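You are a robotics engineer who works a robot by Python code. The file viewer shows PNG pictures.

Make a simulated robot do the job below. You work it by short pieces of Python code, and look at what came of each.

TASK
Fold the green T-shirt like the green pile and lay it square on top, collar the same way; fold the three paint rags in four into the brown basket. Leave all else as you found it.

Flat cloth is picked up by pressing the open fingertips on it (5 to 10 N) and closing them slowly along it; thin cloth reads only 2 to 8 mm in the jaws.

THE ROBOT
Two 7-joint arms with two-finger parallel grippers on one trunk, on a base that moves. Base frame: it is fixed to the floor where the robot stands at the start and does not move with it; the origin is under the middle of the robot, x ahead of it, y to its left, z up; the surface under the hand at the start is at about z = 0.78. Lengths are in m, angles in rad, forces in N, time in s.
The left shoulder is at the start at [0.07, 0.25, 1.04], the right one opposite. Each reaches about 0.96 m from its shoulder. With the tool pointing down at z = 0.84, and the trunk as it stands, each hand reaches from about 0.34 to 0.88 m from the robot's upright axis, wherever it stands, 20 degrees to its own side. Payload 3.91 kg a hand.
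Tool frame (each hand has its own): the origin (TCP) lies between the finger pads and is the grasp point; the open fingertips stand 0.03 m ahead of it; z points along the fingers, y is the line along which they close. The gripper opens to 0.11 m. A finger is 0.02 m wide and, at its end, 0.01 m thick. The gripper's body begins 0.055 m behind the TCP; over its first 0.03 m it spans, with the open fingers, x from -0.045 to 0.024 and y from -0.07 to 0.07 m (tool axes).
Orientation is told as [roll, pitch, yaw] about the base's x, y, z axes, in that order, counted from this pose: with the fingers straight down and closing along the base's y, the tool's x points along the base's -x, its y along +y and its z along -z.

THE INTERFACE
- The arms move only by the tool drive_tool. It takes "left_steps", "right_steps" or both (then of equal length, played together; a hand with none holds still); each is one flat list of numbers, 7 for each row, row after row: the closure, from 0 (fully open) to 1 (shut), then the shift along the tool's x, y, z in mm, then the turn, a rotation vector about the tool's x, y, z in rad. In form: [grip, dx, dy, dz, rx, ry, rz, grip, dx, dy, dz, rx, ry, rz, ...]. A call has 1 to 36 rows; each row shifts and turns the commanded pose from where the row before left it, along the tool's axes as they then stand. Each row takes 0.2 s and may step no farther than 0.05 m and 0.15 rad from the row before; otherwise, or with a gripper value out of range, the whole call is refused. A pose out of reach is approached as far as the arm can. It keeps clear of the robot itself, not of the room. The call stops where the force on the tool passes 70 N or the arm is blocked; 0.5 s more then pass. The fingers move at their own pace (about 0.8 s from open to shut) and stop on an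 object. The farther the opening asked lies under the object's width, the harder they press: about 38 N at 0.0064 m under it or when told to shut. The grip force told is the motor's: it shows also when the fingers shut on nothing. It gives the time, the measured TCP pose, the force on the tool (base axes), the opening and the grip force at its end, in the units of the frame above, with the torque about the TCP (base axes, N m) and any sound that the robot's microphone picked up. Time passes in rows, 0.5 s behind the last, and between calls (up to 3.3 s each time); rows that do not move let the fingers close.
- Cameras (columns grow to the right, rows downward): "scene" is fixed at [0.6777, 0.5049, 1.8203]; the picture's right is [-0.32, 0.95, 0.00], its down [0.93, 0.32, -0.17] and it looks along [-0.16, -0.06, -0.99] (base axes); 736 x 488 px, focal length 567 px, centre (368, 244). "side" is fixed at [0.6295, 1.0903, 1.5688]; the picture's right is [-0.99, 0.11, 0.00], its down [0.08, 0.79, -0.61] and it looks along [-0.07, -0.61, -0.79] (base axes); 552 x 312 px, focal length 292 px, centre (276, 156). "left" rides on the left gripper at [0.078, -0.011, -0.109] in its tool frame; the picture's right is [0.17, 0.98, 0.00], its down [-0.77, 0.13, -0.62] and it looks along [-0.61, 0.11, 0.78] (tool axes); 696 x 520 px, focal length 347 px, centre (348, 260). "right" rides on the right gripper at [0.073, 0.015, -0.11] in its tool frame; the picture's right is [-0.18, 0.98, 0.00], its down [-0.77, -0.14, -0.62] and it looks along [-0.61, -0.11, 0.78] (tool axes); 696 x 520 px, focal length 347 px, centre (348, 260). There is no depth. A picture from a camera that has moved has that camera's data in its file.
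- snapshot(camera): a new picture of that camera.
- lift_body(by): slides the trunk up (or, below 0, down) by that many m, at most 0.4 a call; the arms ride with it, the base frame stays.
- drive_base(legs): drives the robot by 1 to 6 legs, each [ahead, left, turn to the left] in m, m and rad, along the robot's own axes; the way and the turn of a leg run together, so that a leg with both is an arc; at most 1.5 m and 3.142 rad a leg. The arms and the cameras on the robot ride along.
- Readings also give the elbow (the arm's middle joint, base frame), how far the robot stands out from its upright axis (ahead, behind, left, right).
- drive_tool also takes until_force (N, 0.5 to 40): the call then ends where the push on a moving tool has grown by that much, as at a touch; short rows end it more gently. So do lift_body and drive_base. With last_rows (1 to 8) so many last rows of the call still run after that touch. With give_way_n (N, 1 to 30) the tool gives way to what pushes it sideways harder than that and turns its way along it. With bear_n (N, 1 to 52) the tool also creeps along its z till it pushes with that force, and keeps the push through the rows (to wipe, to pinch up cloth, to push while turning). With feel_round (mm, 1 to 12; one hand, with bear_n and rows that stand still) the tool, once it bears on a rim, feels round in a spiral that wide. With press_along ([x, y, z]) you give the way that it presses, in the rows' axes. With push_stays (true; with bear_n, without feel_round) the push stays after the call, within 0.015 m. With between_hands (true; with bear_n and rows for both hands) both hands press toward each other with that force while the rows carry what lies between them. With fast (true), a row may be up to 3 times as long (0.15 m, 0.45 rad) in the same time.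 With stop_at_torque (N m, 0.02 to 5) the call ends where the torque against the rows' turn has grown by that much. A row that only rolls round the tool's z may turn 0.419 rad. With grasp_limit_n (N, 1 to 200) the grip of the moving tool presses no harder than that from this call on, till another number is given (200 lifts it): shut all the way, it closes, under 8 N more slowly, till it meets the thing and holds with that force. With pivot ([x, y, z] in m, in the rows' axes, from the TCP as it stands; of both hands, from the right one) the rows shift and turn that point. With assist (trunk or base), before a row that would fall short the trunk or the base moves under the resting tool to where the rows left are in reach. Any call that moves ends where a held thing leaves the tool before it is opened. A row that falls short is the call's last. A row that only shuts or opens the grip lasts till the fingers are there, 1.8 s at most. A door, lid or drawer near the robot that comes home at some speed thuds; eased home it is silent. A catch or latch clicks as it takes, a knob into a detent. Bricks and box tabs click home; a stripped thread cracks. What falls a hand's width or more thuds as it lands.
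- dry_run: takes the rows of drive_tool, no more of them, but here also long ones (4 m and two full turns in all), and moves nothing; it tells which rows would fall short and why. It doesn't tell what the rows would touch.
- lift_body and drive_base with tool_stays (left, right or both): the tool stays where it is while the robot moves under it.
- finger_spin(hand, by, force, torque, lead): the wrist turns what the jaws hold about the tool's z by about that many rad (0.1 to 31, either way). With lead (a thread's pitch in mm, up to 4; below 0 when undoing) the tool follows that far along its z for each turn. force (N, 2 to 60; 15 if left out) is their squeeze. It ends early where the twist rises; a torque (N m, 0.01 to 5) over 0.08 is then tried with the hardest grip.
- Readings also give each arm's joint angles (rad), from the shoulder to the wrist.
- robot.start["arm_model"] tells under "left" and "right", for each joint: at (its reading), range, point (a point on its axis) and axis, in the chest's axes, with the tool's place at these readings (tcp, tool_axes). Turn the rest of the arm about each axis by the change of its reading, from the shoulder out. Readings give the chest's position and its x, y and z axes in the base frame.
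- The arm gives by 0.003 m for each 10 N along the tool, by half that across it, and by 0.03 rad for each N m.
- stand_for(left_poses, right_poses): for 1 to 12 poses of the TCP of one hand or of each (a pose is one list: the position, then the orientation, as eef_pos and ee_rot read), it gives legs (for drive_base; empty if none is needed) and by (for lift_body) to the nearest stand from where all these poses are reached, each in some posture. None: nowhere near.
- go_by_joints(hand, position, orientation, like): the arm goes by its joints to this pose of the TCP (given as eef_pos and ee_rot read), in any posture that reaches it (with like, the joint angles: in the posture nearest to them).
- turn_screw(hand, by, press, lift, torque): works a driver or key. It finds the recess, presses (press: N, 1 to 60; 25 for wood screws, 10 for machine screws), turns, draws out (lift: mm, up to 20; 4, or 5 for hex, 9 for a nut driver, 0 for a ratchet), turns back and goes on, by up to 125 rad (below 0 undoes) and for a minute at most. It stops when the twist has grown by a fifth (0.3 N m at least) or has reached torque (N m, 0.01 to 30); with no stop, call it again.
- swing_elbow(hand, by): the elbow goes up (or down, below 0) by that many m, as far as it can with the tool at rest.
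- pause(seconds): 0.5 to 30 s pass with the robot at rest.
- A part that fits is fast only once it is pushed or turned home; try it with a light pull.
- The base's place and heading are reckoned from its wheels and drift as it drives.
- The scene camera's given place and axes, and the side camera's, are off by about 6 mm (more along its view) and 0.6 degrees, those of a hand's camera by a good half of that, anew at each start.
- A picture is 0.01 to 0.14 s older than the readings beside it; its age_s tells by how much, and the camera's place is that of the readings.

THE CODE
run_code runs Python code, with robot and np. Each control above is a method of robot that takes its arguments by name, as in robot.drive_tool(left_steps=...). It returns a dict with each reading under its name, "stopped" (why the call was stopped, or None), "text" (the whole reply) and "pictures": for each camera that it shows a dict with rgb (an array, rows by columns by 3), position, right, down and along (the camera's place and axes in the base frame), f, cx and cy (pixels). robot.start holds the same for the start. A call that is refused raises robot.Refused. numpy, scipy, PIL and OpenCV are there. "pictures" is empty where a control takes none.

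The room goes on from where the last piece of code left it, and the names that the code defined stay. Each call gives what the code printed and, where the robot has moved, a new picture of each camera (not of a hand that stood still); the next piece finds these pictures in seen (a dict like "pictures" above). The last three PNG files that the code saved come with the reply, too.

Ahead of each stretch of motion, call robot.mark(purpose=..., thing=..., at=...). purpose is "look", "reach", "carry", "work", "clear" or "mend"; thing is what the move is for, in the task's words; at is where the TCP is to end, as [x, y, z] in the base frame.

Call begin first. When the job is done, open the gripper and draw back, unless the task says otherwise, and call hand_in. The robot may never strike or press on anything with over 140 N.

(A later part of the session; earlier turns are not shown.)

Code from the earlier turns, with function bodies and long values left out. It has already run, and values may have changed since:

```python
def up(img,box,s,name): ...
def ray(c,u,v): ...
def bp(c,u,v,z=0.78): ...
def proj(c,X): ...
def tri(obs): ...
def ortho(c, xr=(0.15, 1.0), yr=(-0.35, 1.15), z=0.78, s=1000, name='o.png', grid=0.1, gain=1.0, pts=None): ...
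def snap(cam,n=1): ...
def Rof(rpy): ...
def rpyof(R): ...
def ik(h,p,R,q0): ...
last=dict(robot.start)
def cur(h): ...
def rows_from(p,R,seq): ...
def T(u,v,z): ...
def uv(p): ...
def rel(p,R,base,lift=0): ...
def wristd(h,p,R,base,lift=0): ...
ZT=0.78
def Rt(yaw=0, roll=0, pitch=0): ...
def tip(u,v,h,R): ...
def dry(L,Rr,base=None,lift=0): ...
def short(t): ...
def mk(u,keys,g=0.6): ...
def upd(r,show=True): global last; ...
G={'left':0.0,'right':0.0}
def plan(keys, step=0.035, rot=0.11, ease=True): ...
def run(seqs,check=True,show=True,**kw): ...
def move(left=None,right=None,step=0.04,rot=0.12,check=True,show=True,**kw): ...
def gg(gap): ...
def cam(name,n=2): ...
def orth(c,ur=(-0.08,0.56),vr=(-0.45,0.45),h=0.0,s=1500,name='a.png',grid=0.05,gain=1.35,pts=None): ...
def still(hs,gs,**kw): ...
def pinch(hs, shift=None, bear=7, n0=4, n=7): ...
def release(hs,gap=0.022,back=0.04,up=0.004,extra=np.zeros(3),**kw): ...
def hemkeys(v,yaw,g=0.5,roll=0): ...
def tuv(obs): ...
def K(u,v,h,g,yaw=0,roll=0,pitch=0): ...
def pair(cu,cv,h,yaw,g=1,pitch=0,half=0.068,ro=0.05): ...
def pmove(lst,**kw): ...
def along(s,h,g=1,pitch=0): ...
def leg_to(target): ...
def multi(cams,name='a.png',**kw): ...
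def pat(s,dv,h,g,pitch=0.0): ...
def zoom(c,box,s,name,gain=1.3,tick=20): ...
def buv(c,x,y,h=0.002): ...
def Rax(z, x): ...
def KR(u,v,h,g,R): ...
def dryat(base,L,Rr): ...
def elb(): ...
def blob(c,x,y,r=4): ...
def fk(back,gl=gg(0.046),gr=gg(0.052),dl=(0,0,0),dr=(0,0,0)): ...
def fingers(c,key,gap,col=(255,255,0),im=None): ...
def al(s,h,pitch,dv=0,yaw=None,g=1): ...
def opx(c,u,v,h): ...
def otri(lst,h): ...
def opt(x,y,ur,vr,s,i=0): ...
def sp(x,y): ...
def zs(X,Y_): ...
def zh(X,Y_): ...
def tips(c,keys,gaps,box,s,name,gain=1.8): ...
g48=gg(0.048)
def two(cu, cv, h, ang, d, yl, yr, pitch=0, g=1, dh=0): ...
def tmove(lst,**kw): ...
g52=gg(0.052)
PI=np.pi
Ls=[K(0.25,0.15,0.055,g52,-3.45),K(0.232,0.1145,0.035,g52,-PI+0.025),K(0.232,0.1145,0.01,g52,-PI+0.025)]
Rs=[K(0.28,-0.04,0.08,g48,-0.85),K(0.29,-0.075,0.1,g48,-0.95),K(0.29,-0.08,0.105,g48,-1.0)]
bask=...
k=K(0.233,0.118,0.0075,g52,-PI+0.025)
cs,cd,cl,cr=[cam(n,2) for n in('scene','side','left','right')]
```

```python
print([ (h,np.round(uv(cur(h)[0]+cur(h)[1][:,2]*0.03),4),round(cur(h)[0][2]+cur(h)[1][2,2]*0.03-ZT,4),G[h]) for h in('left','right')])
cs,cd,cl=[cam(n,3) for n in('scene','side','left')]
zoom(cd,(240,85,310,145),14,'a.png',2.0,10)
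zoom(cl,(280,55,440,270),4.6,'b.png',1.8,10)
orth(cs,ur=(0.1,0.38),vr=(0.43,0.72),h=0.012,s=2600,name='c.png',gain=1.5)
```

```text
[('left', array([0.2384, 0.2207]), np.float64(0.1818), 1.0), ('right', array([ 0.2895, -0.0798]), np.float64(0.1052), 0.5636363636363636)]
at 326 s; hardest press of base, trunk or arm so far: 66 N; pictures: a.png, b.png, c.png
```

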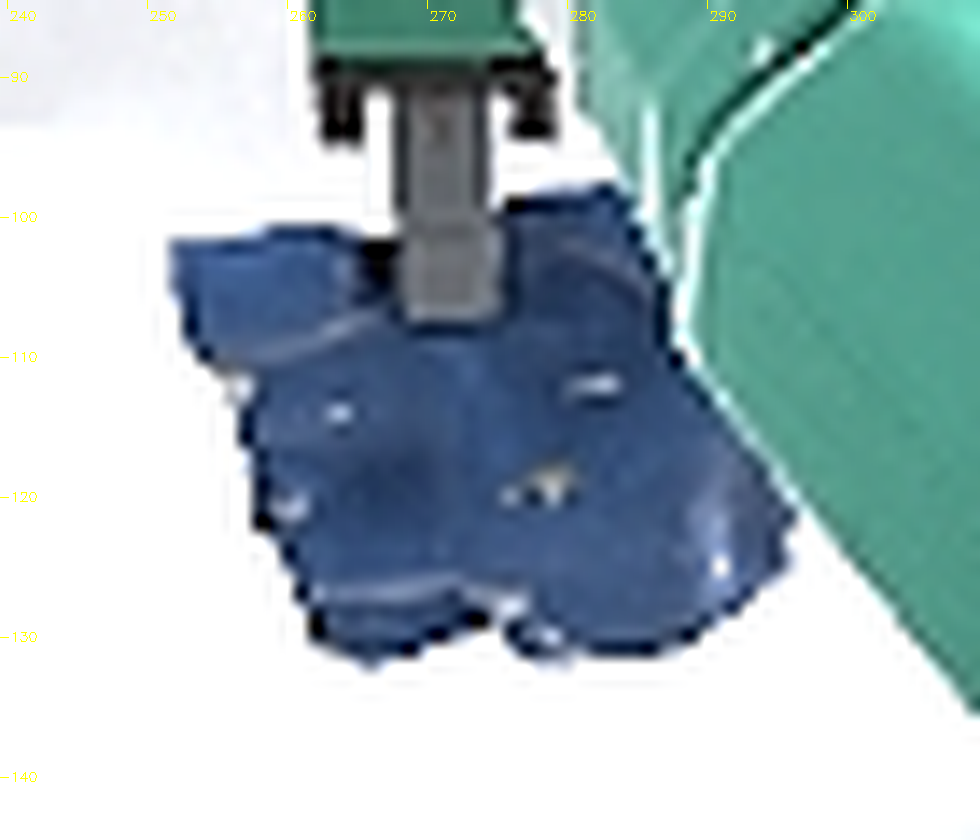

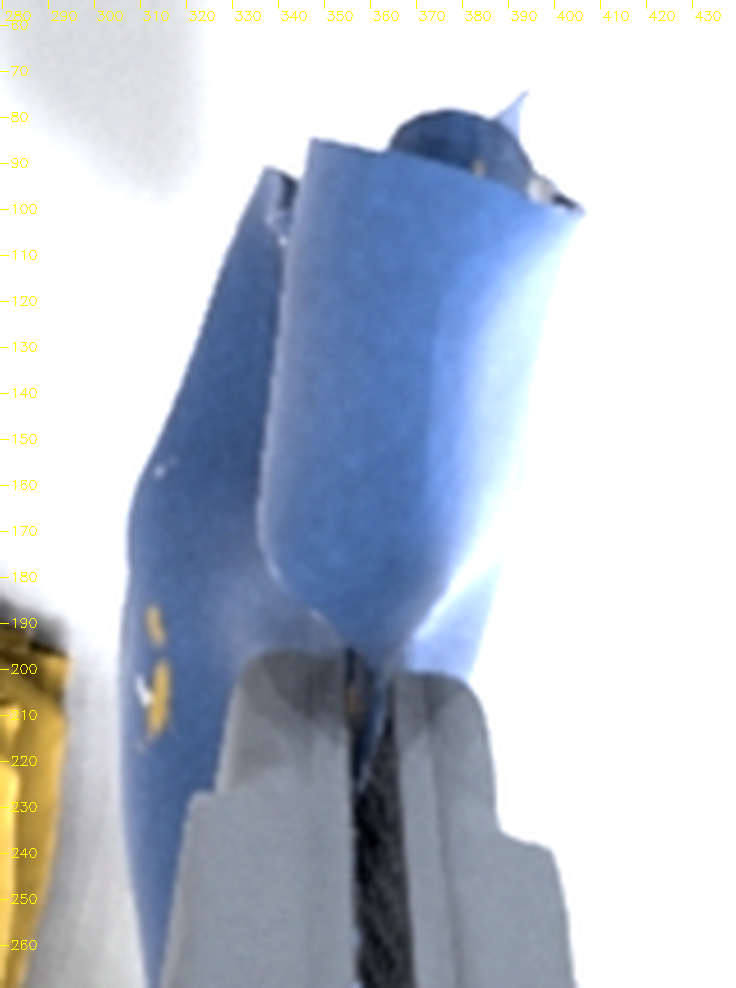

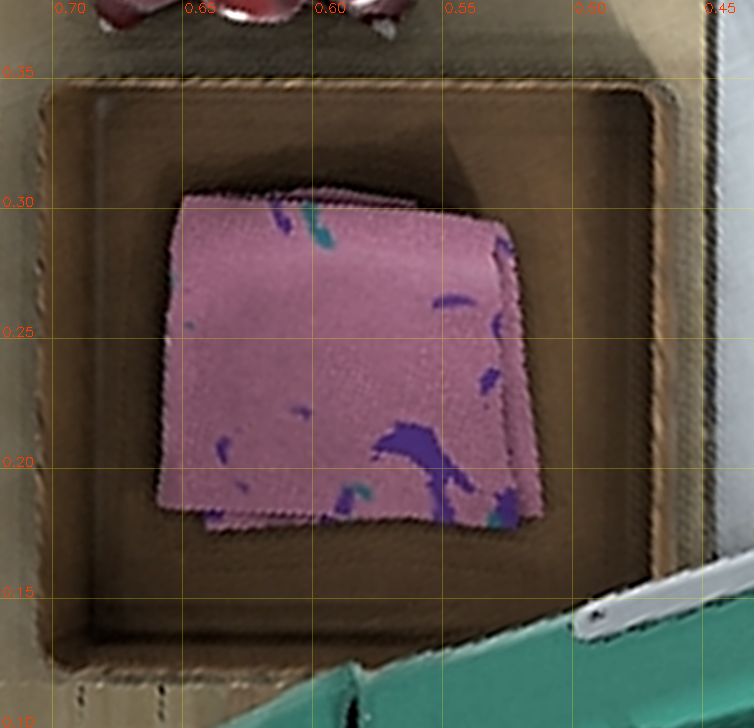

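```python
cs=cam('scene',8); cd=cam('side',8)
multi([cs,cd],name='a.png',ur=(0.30,0.55),vr=(0.26,0.49),h=0.004,s=3200,grid=0.02,gain=2.0)
zoom(cd,(175,148,250,208),14,'b.png',2.1,10)
for nm,s_,d_ in[('E',(370,346.5),(243,162.5)),('E2',(379,358),(238,169)),('F',(417,380),(234,189)),('near fold L',(410,382),(230.5,186)),('near fold R',(380,373.5),(230.5,172.5))]:
    print(nm,tuv([(cs,*s_),(cd,*d_)]),buv(cs,*s_,0.003))
```

```text
E (array([0.3359, 0.3152, 0.0047]), [array([ 0.2, -0.7]), array([-0.4,  0.1])]) [0.3372 0.3154]
E2 (array([0.3494, 0.3387, 0.001 ]), [array([-0.1,  0.3]), array([ 0.1, -0. ])]) [0.349  0.3386]
F (array([0.3563, 0.4161, 0.0027]), [array([-0. ,  0.2]), array([ 0.1, -0. ])]) [0.356 0.416]
near fold L (array([0.3662, 0.4063, 0.0051]), [array([-0.2,  1.2]), array([ 0.6, -0.1])]) [0.3643 0.4061]
near fold R (array([ 3.734e-01,  3.515e-01, -3.000e-04]), [array([-0. ,  0.2]), array([ 0.1, -0. ])]) [0.373  0.3513]
at 326 s; hardest press of base, trunk or arm so far: 66 N; pictures: a.png, b.png
```

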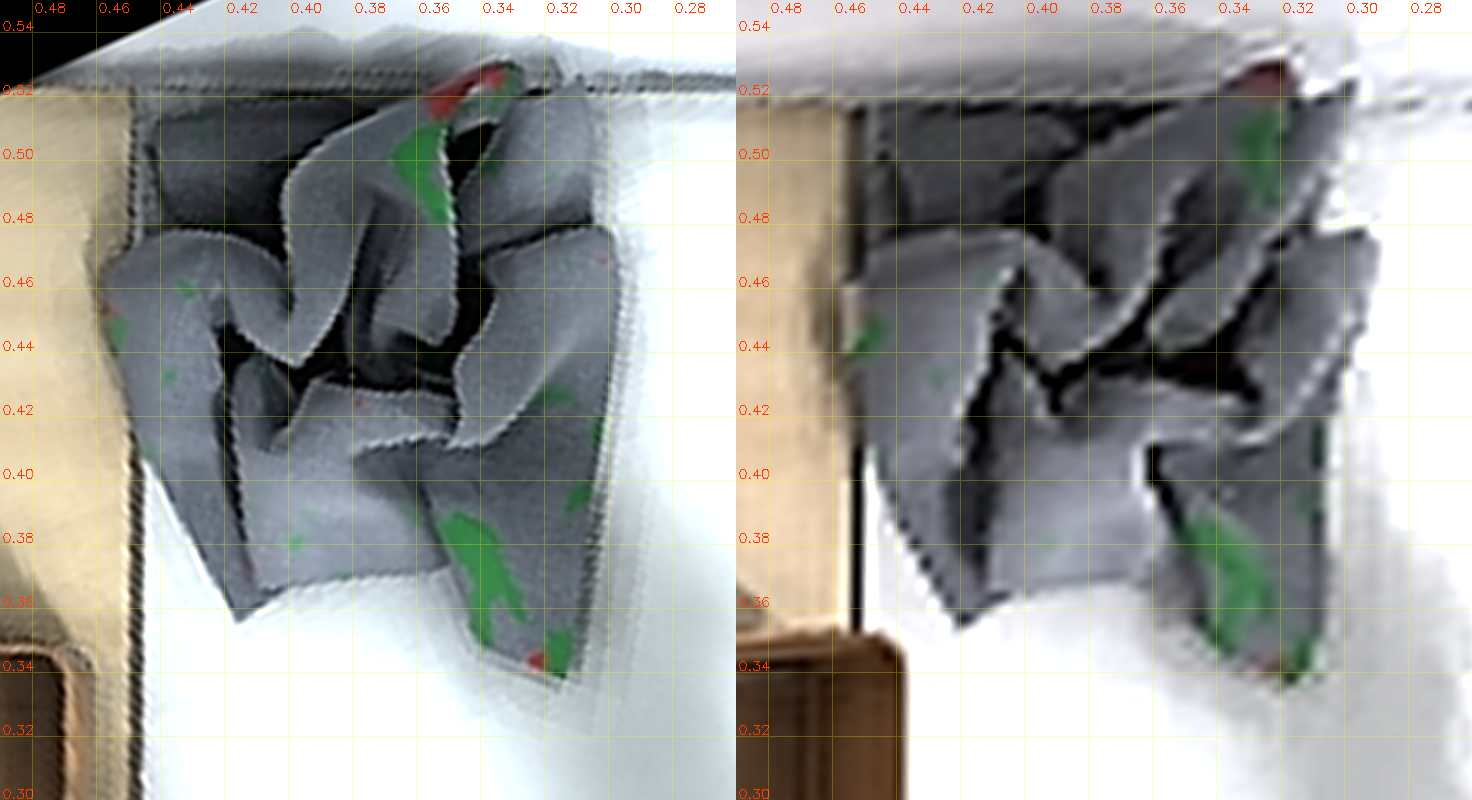

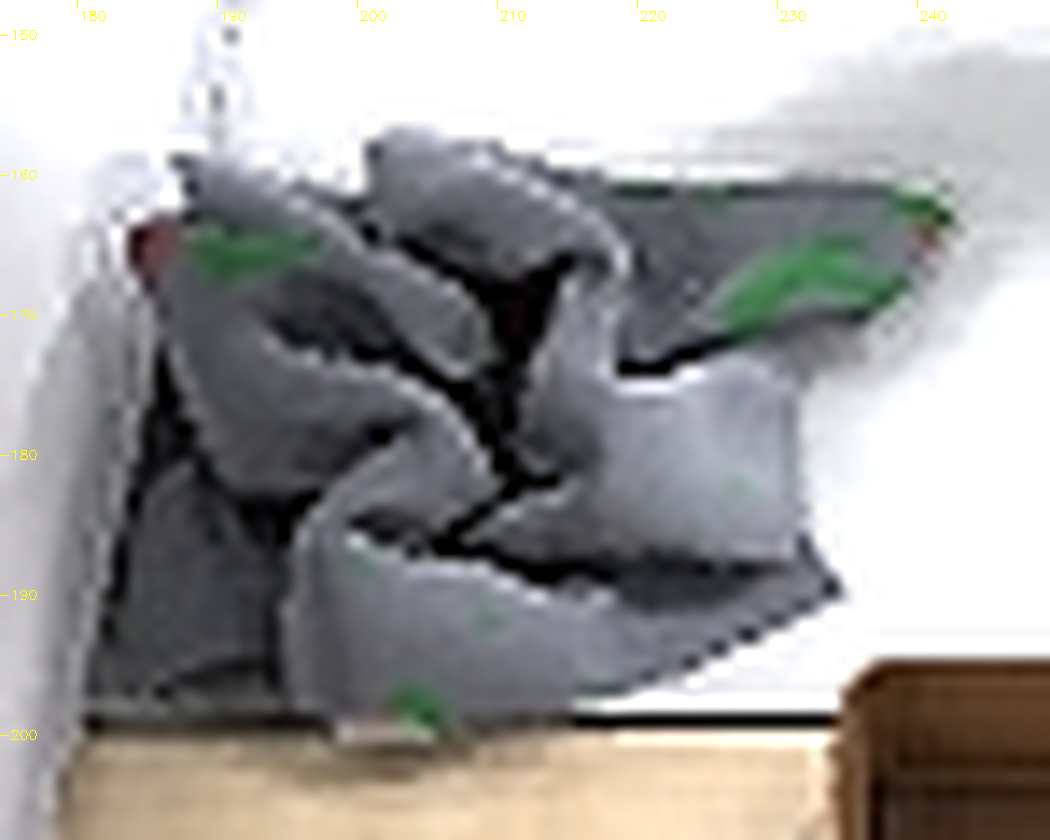

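```python
Ls=[K(0.24,0.36,0.19,1,-PI,0,-0.08),K(0.246,0.49,0.175,1,-PI,-0.04,-0.18),K(0.25,0.528,0.137,1,-PI,-0.1,-0.2),K(0.25,0.538,0.113,1,-PI,-0.2,-0.2),K(0.247,0.567,0.093,1,-PI,-0.33,-0.15),K(0.243,0.6,0.066,1,-PI,-0.4,-0.08),K(0.241,0.622,0.04,1,-PI,-0.38,-0.02),K(0.24,0.629,0.026,1,-PI,-0.35,0)]
Rs=[K(u,v,h,g48,y) for u,v,h,y in[(0.30,0.04,0.12,-0.62),(0.32,0.16,0.125,-0.22),(0.33,0.205,0.125,-0.05),(0.335,0.228,0.12,0.03),(0.34,0.257,0.115,0.11),(0.343,0.29,0.11,0.2),(0.345,0.31,0.105,0.27),(0.345,0.318,0.10,0.3)]]
robot.mark(purpose='carry',thing='blue paint rag',at=list(map(float,Ls[-1][0])))
r=move(left=Ls,right=Rs,step=0.024,rot=0.1)
elb()
cs,cd,cl,cr=[cam(n,2) for n in('scene','side','left','right')]
zoom(cl,(170,40,620,330),2.8,'a.png',1.7)
```

```text
t 331.6 stopped None base [0.0008, 0.4588, -0.093]
  left tcp [0.6244 0.8435 0.832 ] tip uvh [0.2409 0.628 ] 0.0239 rpy [0.354, -0.003, 3.042] F [-0.5, 0.4, 0.1] gap 0.0034 gf 38.4
  right tcp [0.6976 0.5141 0.9102] tip uvh [0.3464 0.3179] 0.1002 rpy [0.0, 0.0, 0.198] F [-0.4, 0.8, 0.2] gap 0.0471 gf 0.1
  TEXT: ["left joints allow a turn about the tool's z of: [0.0, -6.109]", "right joints allow a turn about the tool's z of: [5.585, -0.524]", 'hardest press of base, trunk or arm so far: 66 N', 'stops so far: 1']
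  elbows [0.3, 1.0431, 1.124] [0.4459, 0.244, 1.172] [ 1.62 -0.15 -1.88  0.86 -1.32  1.37 -2.46]
at 332 s; hardest press of base, trunk or arm so far: 66 N; pictures: scene, right, left, side, a.png
```

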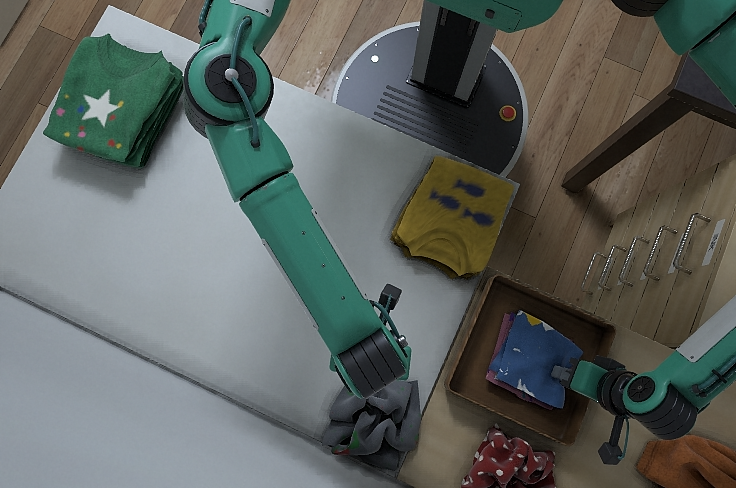

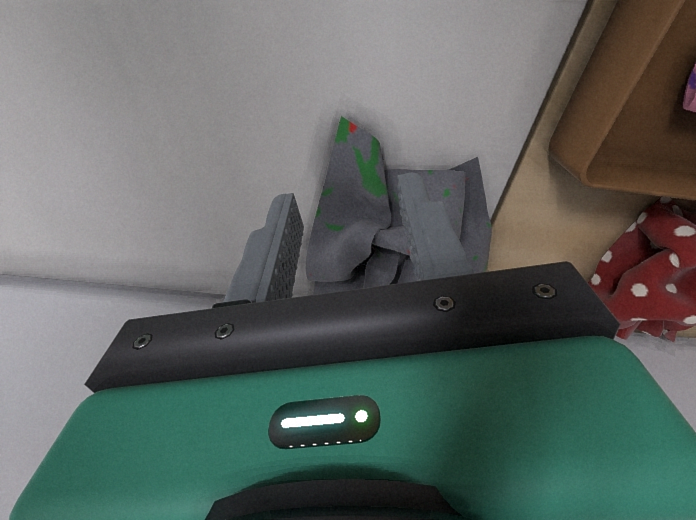

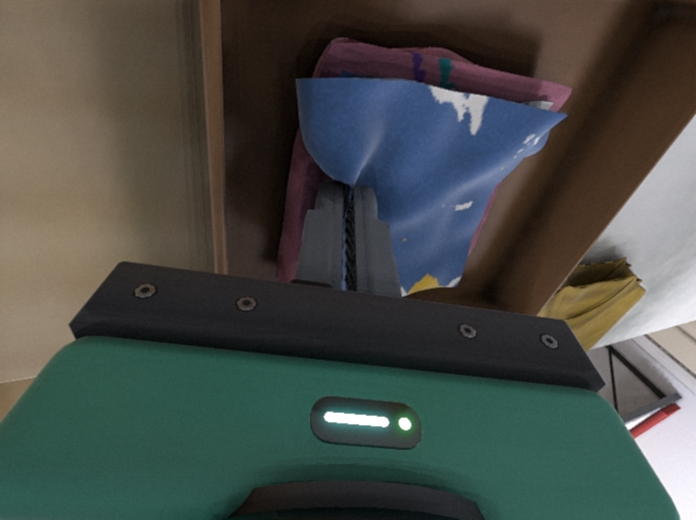

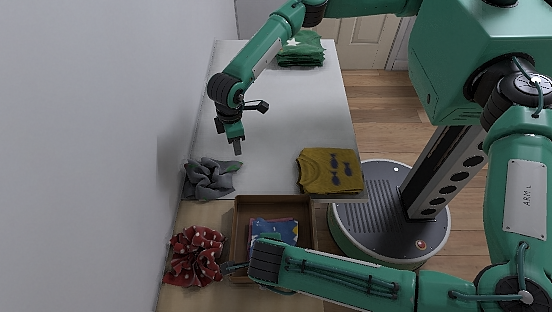

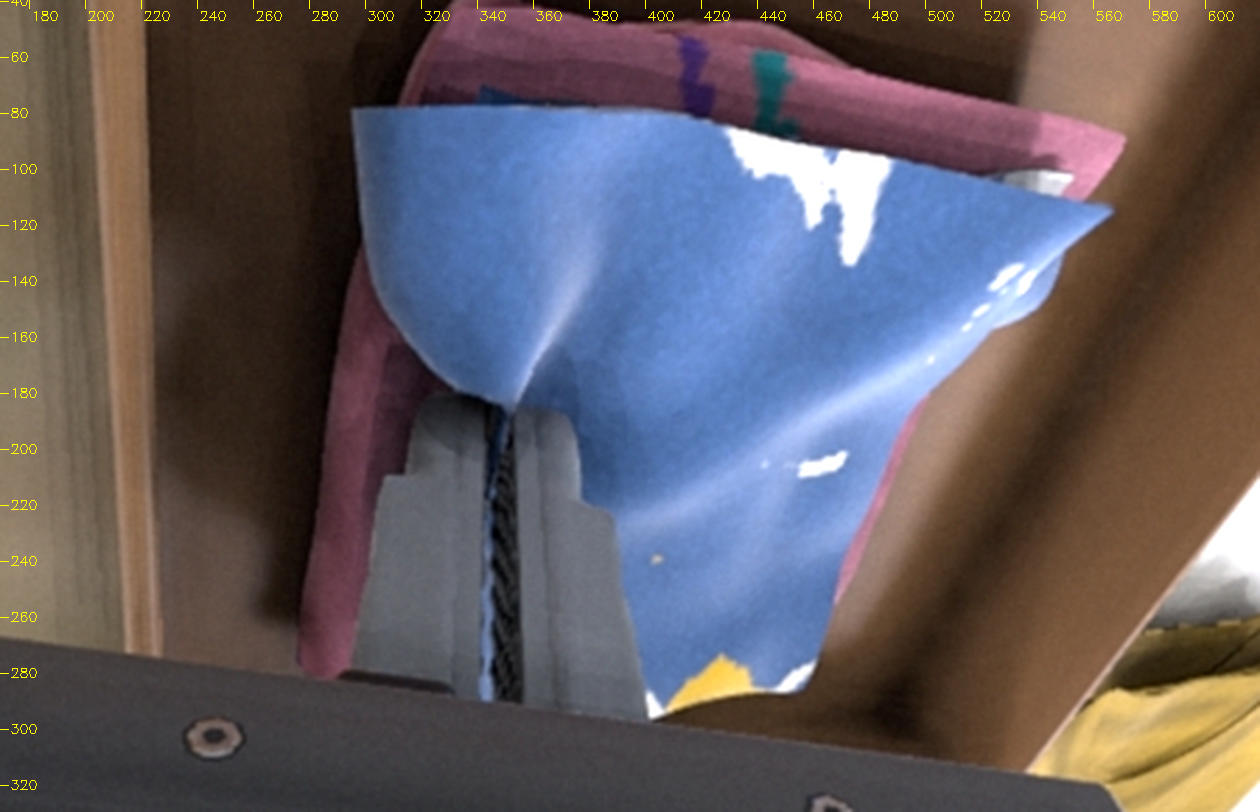

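```python
p,R=cur('left')
robot.mark(purpose='clear',thing='blue paint rag',at=list(map(float,p-R[:,2]*0.055)))
r=release(['left'],gap=0.022,back=0.055,up=0.005)
cs,cl=cam('scene',3),cam('left',2); cr=cam('right',8)
multi([cs,cl],name='a.png',ur=(0.1,0.38),vr=(0.44,0.72),h=0.025,s=2500,gain=1.5)
zoom(cr,(295,100,505,290),5.4,'b.png',2.0,10)
```

```text
t 333.1 stopped None base [0.0008, 0.4587, -0.093]
  left tcp [0.6263 0.8622 0.8886] tip uvh [0.2409 0.6468] 0.0805 rpy [0.354, -0.005, 3.042] F [-0.2, -0.1, -0.1] gap 0.0223 gf 0.0
  right tcp [0.6977 0.514  0.9099] tip uvh [0.3465 0.3178] 0.0999 rpy [0.0, 0.0, 0.198] F [0.0, 1.0, 0.5] gap 0.0471 gf 0.0
  TEXT: ["left joints allow a turn about the tool's z of: [0.0, -5.934]", 'hardest press of base, trunk or arm so far: 66 N', 'stops so far: 1']
at 333 s; hardest press of base, trunk or arm so far: 66 N; pictures: scene, left, side, a.png, b.png
```

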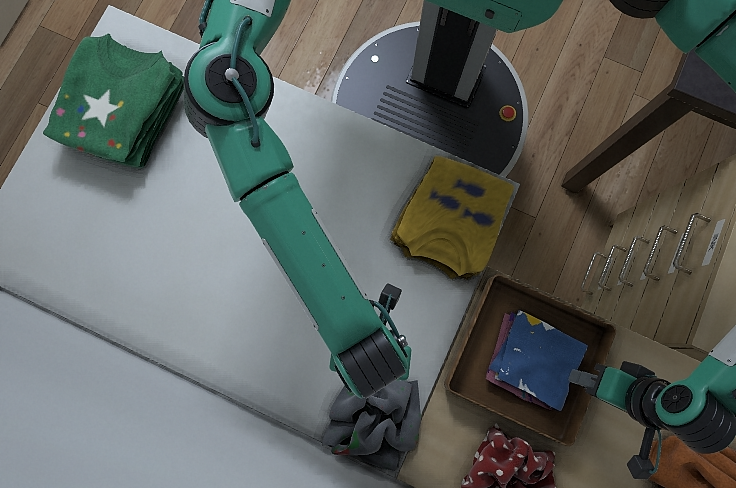

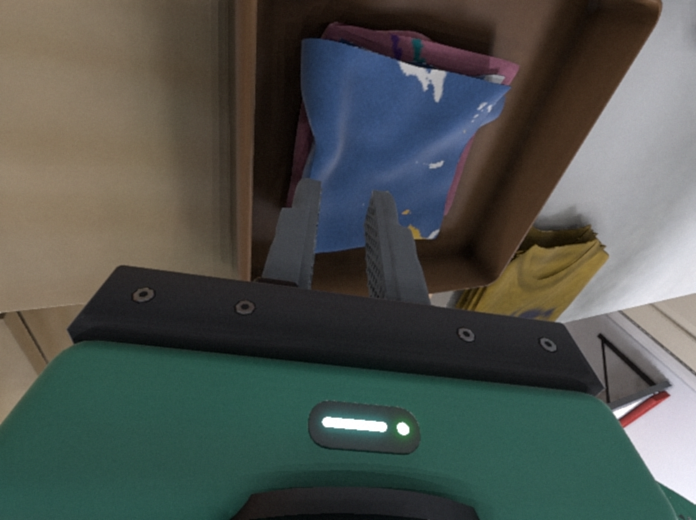

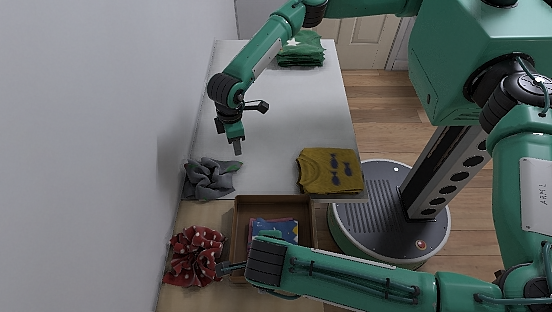

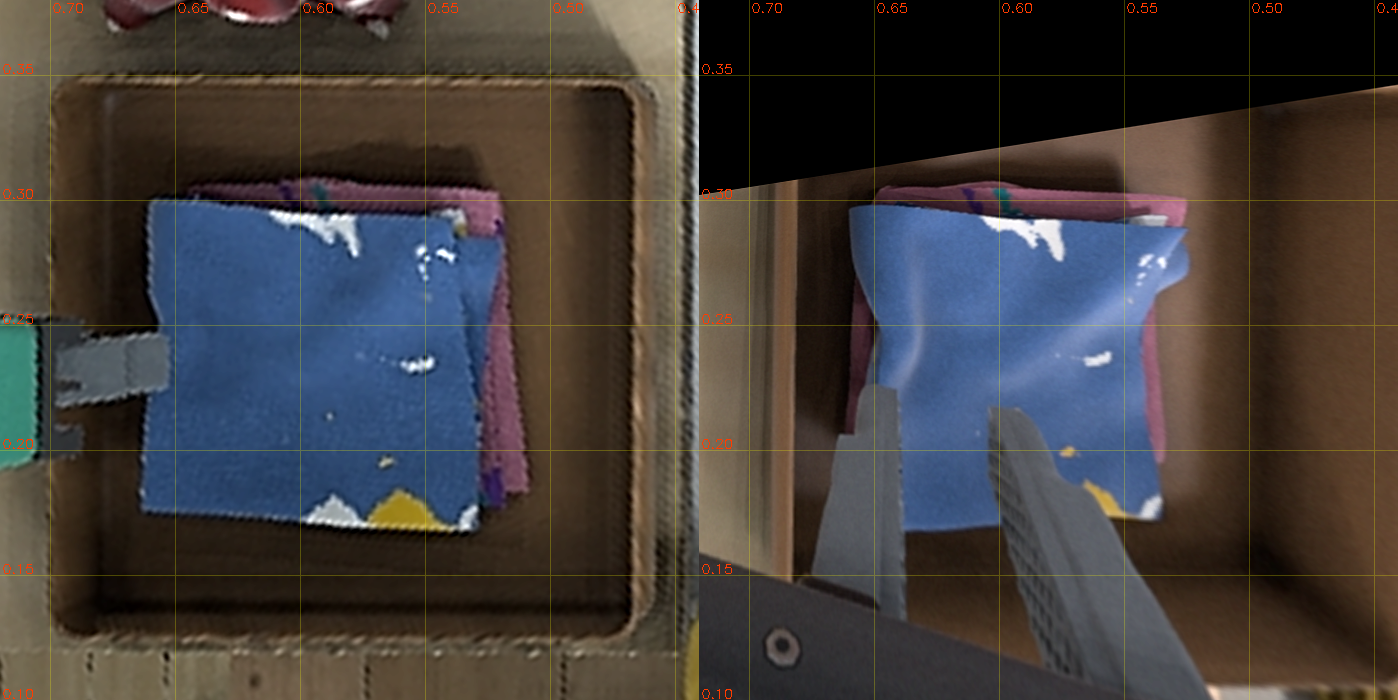

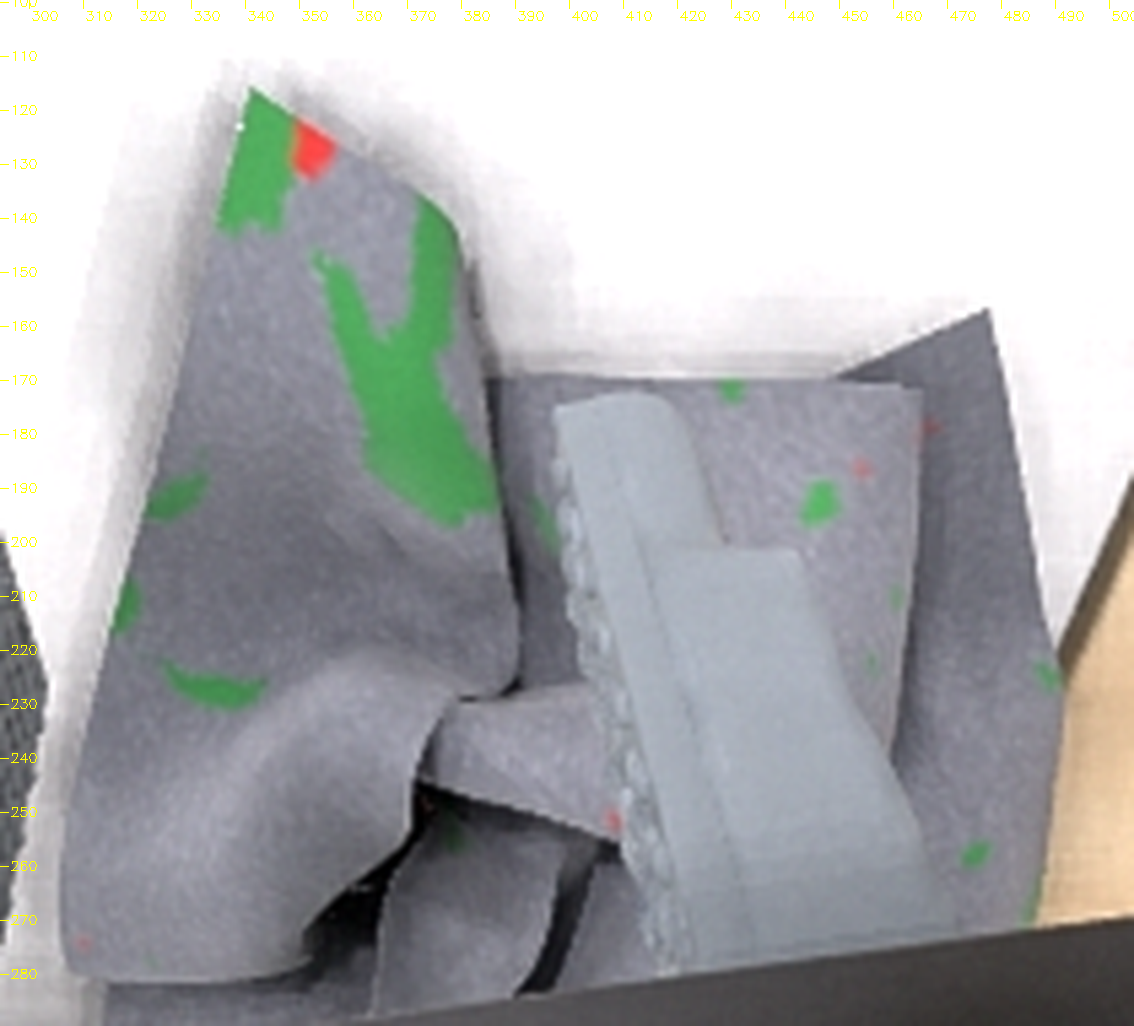

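```python
kE=K(0.365,0.3335,0.004,gg(0.042),0.25)
tips(cr,[kE],[0.042],(295,95,505,260),5.4,'a.png',2.0)
print('E',buv(cr,341,116,0.004),'F',buv(cr,478,157,0.003))
cd=cam('side',4)
for nm,r_,d_ in[('red',(353,127),(240.5,164.3)),('stain end',(380,196),(225.5,170.5)),('mid flap spot',(446,193),(227.5,182.3)),('mid flap corner',(465,172),(230.5,186.5))]:
    print(nm,tuv([(cr,*r_),(cd,*d_)]))
```

```text
E [0.3381 0.3107] F [0.3551 0.4112]
red (array([0.3439, 0.3198, 0.0018]), [array([ 0.5, -1.6]), array([-0.3, -0.1])])
stain end (array([0.391 , 0.3467, 0.0056]), [array([ 0.8, -1.9]), array([-0.4, -0.2])])
mid flap spot (array([0.3801, 0.3946, 0.0095]), [array([ 1.3, -2.8]), array([-0.6, -0.3])])
mid flap corner (array([0.3683, 0.4063, 0.0014]), [array([-0.2,  0.4]), array([0.1, 0. ])])
at 333 s; hardest press of base, trunk or arm so far: 66 N; pictures: a.png
```

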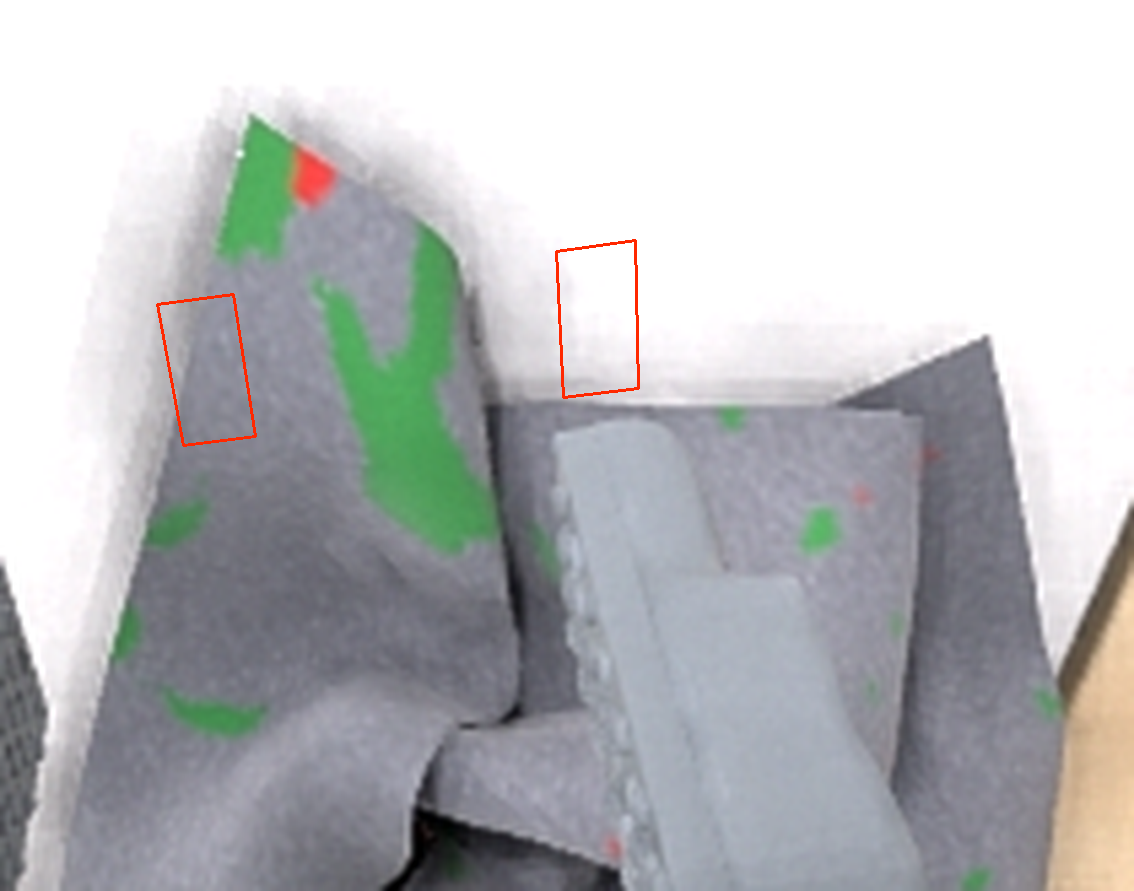

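```python
gE=gg(0.041)
Rs=[K(0.36,0.329,0.045,gE,0.3),K(0.3635,0.3315,0.009,gE,0.3)]
Ls=[K(0.295,0.575,0.135,gg(0.04),-PI-0.03,-0.2),K(0.335,0.525,0.135,g48,-PI-0.08,-0.1)]
robot.mark(purpose='reach',thing='grey paint rag',at=list(map(float,Rs[-1][0])))
r=move(left=Ls,right=Rs,step=0.028,rot=0.1,show=False)
robot.mark(purpose='work',thing='grey paint rag',at=list(map(float,Rs[-1][0]-np.array([0,0,0.006]))))
r=pinch(['right'],bear=7,n0=4,n=7)
cr,cl=cam('right',3),cam('left',3)
zoom(cr,(230,70,560,300),3.6,'a.png',2.0)
```

```text
pressed 0 [('right', [-0.8, -0.8, 7.4], np.float64(0.0026))]
t 339.9 stopped None base [0.0008, 0.4588, -0.093]
  left tcp [0.7061 0.7242 0.9456] tip uvh [0.3342 0.5248] 0.1358 rpy [0.1, 0.011, 2.965] F [-0.7, 0.4, 0.3] gap 0.048 gf 0.1
  right tcp [0.7166 0.5267 0.8128] tip uvh [0.3641 0.3322] 0.0028 rpy [-0.005, -0.002, 0.206] F [0.5, 1.5, 7.4] gap 0.0031 gf 38.2
  TEXT: ["right joints allow a turn about the tool's z of: [5.585, -0.349]", 'hardest press of base, trunk or arm so far: 66 N', 'stops so far: 1']
at 340 s; hardest press of base, trunk or arm so far: 66 N; pictures: scene, right, left, side, a.png
```

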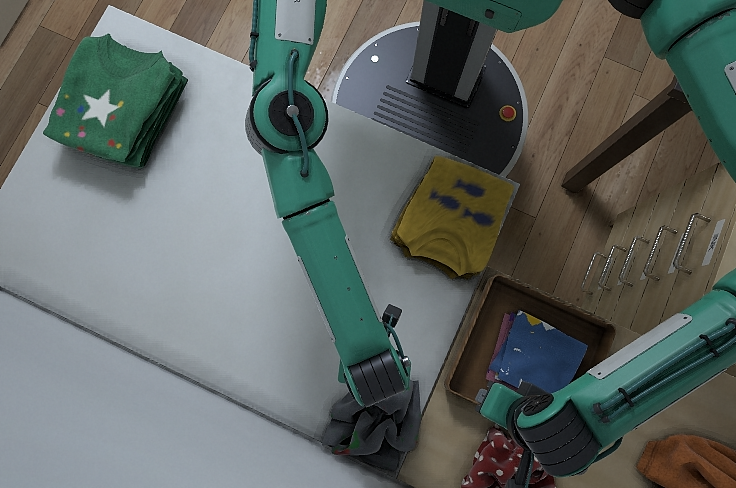

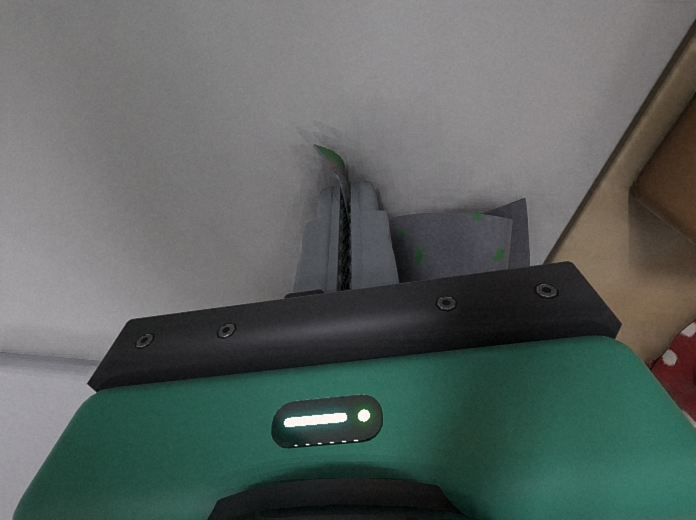

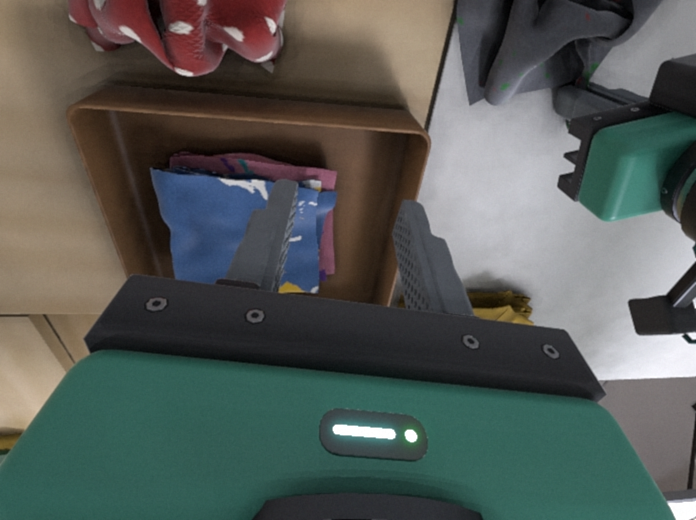

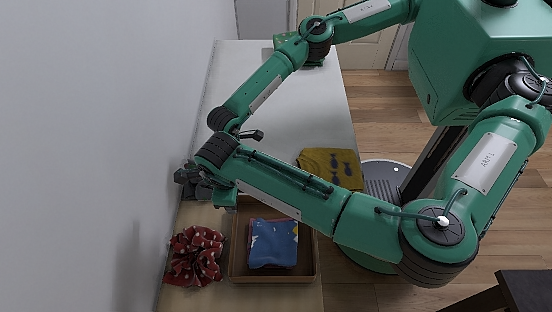

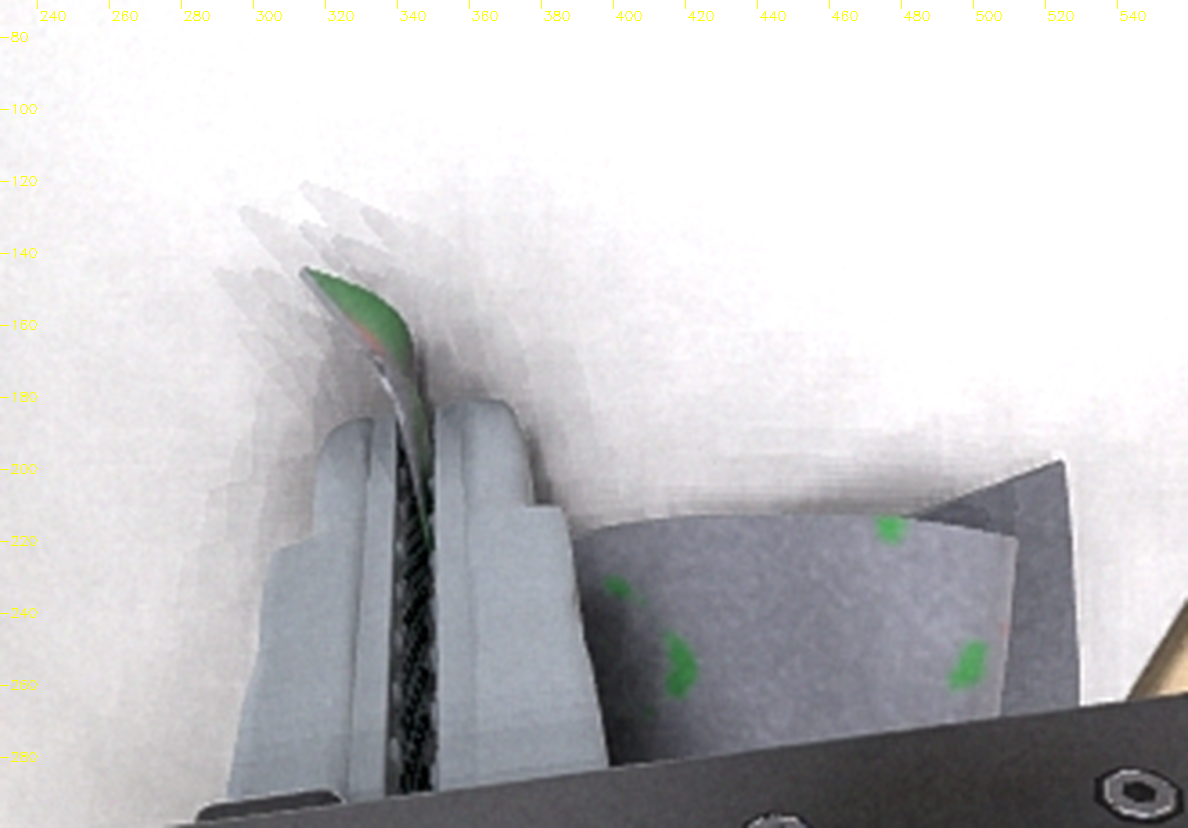

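```python
Rs=[K(0.36,0.327,0.045,1,0.33,0.03),K(0.352,0.305,0.085,1,0.37,0.08),K(0.345,0.275,0.10,1,0.4,0.12)]
Ls=[K(0.343,0.507,0.128,g48,-PI-0.1,-0.08),K(0.353,0.475,0.112,g48,-PI-0.13,-0.05),K(0.362,0.445,0.095,g48,-PI-0.16,-0.03)]
robot.mark(purpose='work',thing='grey paint rag',at=list(map(float,Rs[-1][0])))
r=move(left=Ls,right=Rs,step=0.018,rot=0.1)
cs,cd,cl,cr=[cam(n,4) for n in('scene','side','left','right')]
zoom(cl,(260,0,696,270),3.1,'a.png',2.0)
zoom(cr,(280,80,696,310),3.2,'b.png',2.0)
```

```text
t 342.2 stopped None base [0.0008, 0.4588, -0.093]
  left tcp [0.7258 0.6409 0.9041] tip uvh [0.3618 0.4459] 0.0941 rpy [0.032, 0.002, 2.88] F [-0.4, 0.2, 0.1] gap 0.048 gf 0.0
  right tcp [0.6911 0.4676 0.9072] tip uvh [0.3445 0.2746] 0.0974 rpy [0.112, -0.045, 0.291] F [-0.4, 0.7, 0.4] gap 0.0031 gf 38.0
  TEXT: ["left joints allow a turn about the tool's z of: [0.349, -5.585]", "right joints allow a turn about the tool's z of: [5.76, -0.349]", 'hardest press of base, trunk or arm so far: 66 N', 'stops so far: 1']
at 342 s; hardest press of base, trunk or arm so far: 66 N; pictures: scene, right, left, side, a.png, b.png
```

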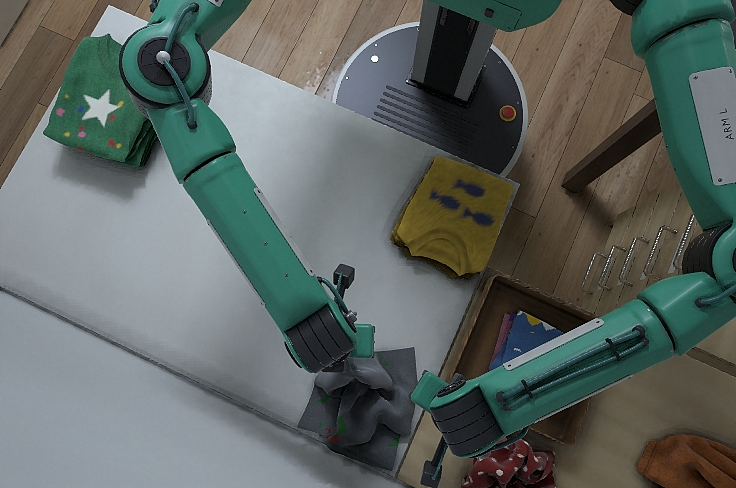

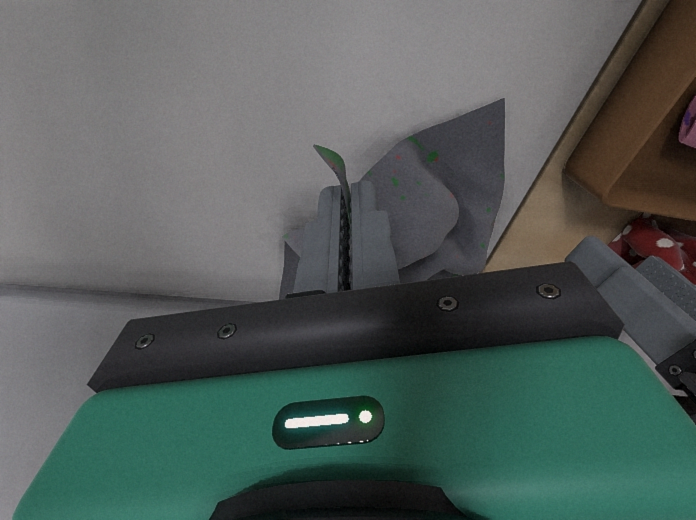

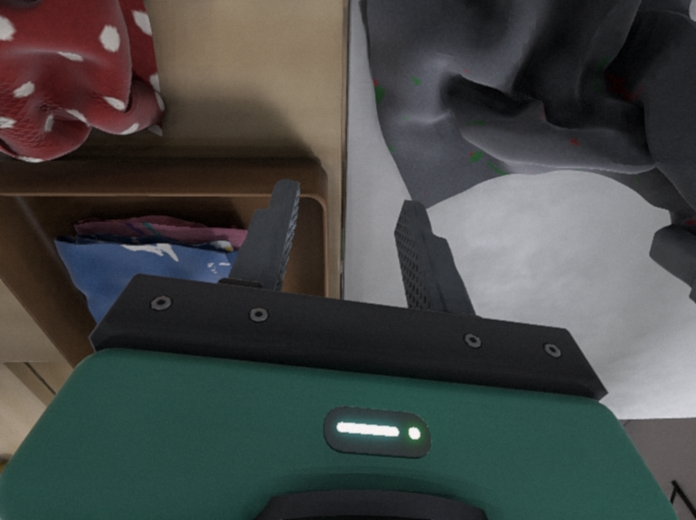

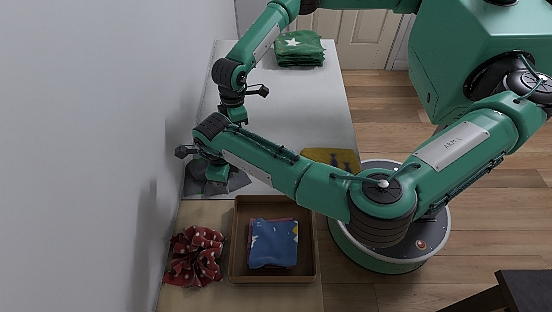

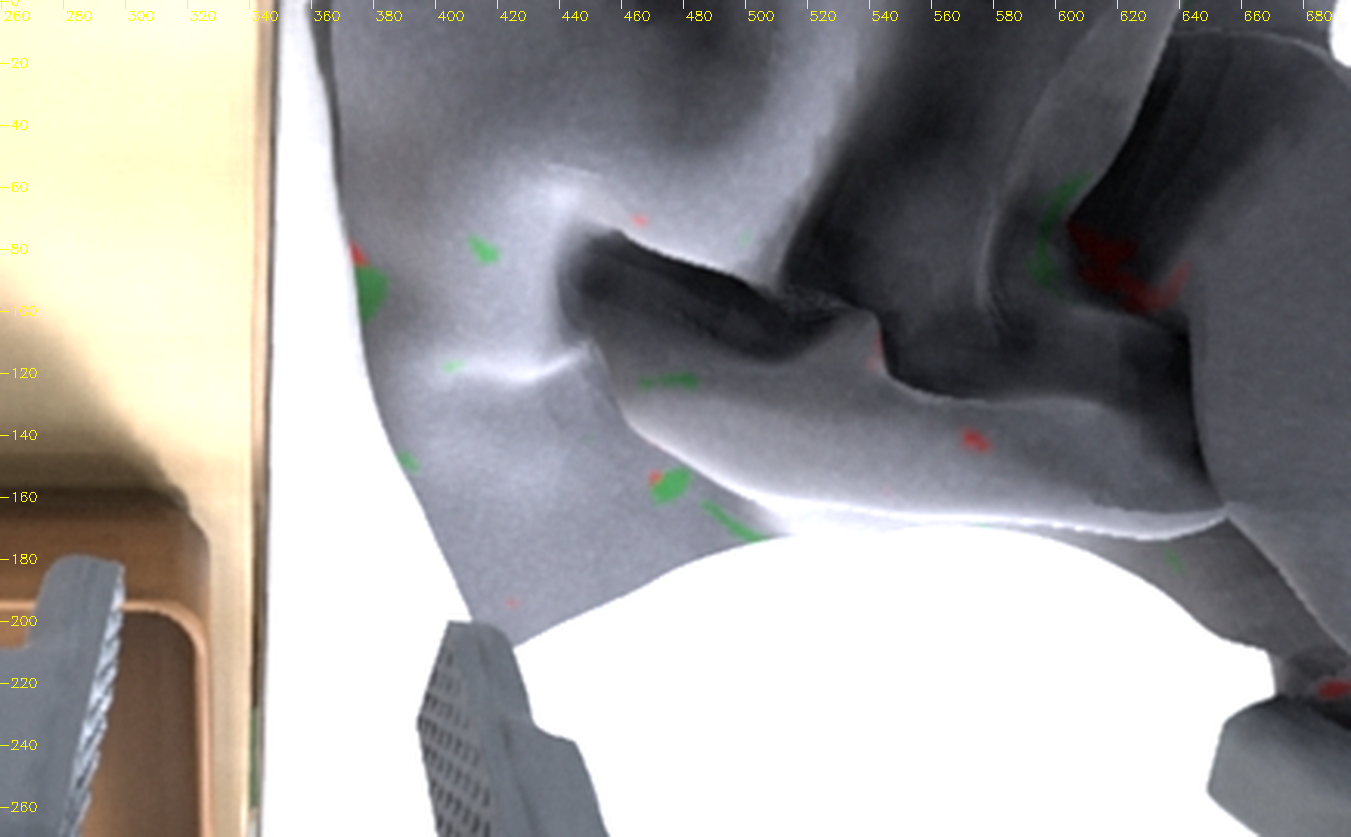

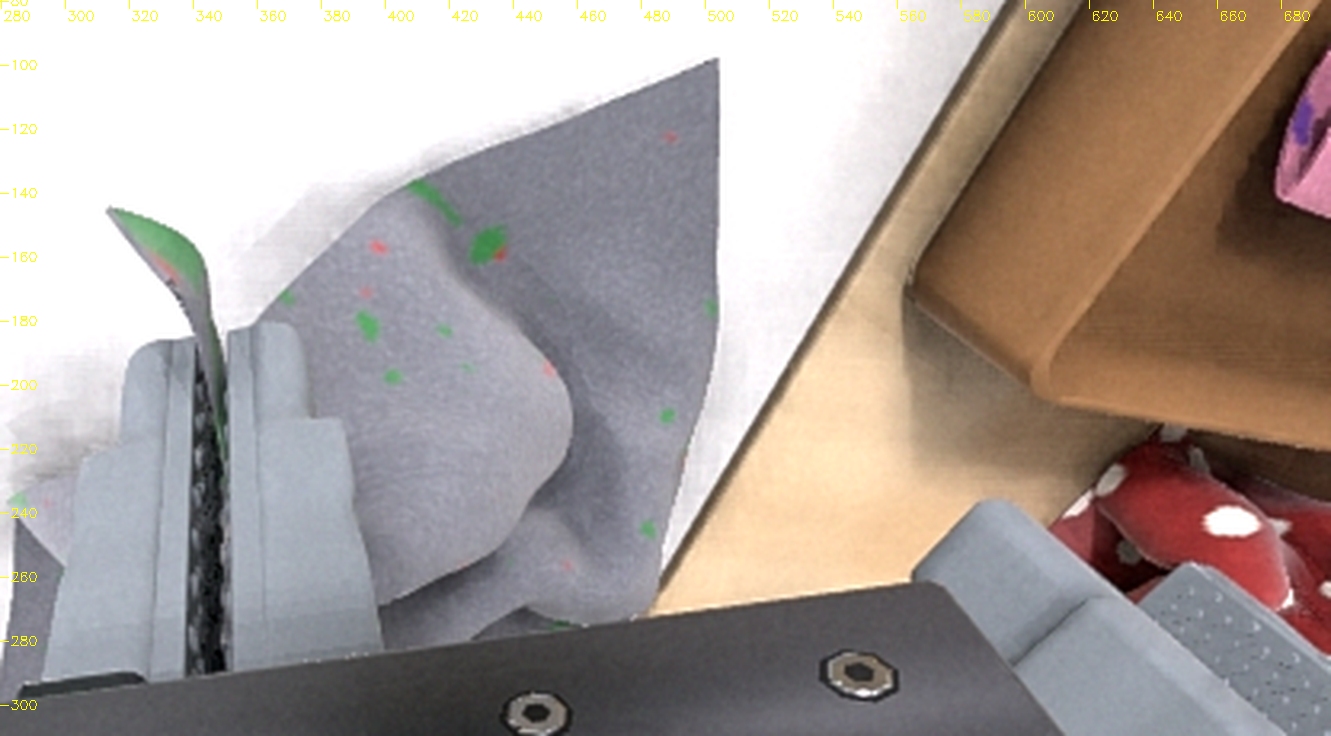

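```python
print('right cam',buv(cr,504,98,0.003),buv(cr,420,131,0.003),buv(cr,504,170,0.003))
print('scene',buv(cs,413.5,347,0.003))
a1,a2,b1,b2=[buv(cl,*p,0.003) for p in((426,208),(478,183),(411,200),(391,150))]
d1=(a2-a1)/np.linalg.norm(a2-a1); d2=(b2-b1)/np.linalg.norm(b2-b1)
t=np.linalg.solve(np.c_[d1,-d2],b1-a1); Fc=a1+t[0]*d1
dg=(d1+d2)/np.linalg.norm(d1+d2); ang=np.arctan2(dg[1],dg[0]); print(Fc,np.degrees([np.arctan2(d1[1],d1[0]),np.arctan2(d2[1],d2[0]),ang]))
cF=Fc+dg*0.038
kF=K(cF[0],cF[1],0.004,g48,-PI+ang); print(cF,-PI+ang)
tips(cl,[kF],[0.048],(340,70,560,240),5,'a.png',2.0)
Rh=(*cur('right'),1)
print(short(dry([K(cF[0],cF[1]+0.005,0.05,g48,-PI+ang),kF],[Rh,Rh])))
```

```text
right cam [0.3052 0.383 ] [0.3363 0.3332] [0.3533 0.4096]
scene [0.3055 0.3871]
[0.30620968 0.3902435 ] [-59.60444745  25.7940365  -16.90520547]
[0.34256759 0.37919351] -3.4366441497836187
every row is in reach
at 342 s; hardest press of base, trunk or arm so far: 66 N; pictures: scene, side, a.png
```

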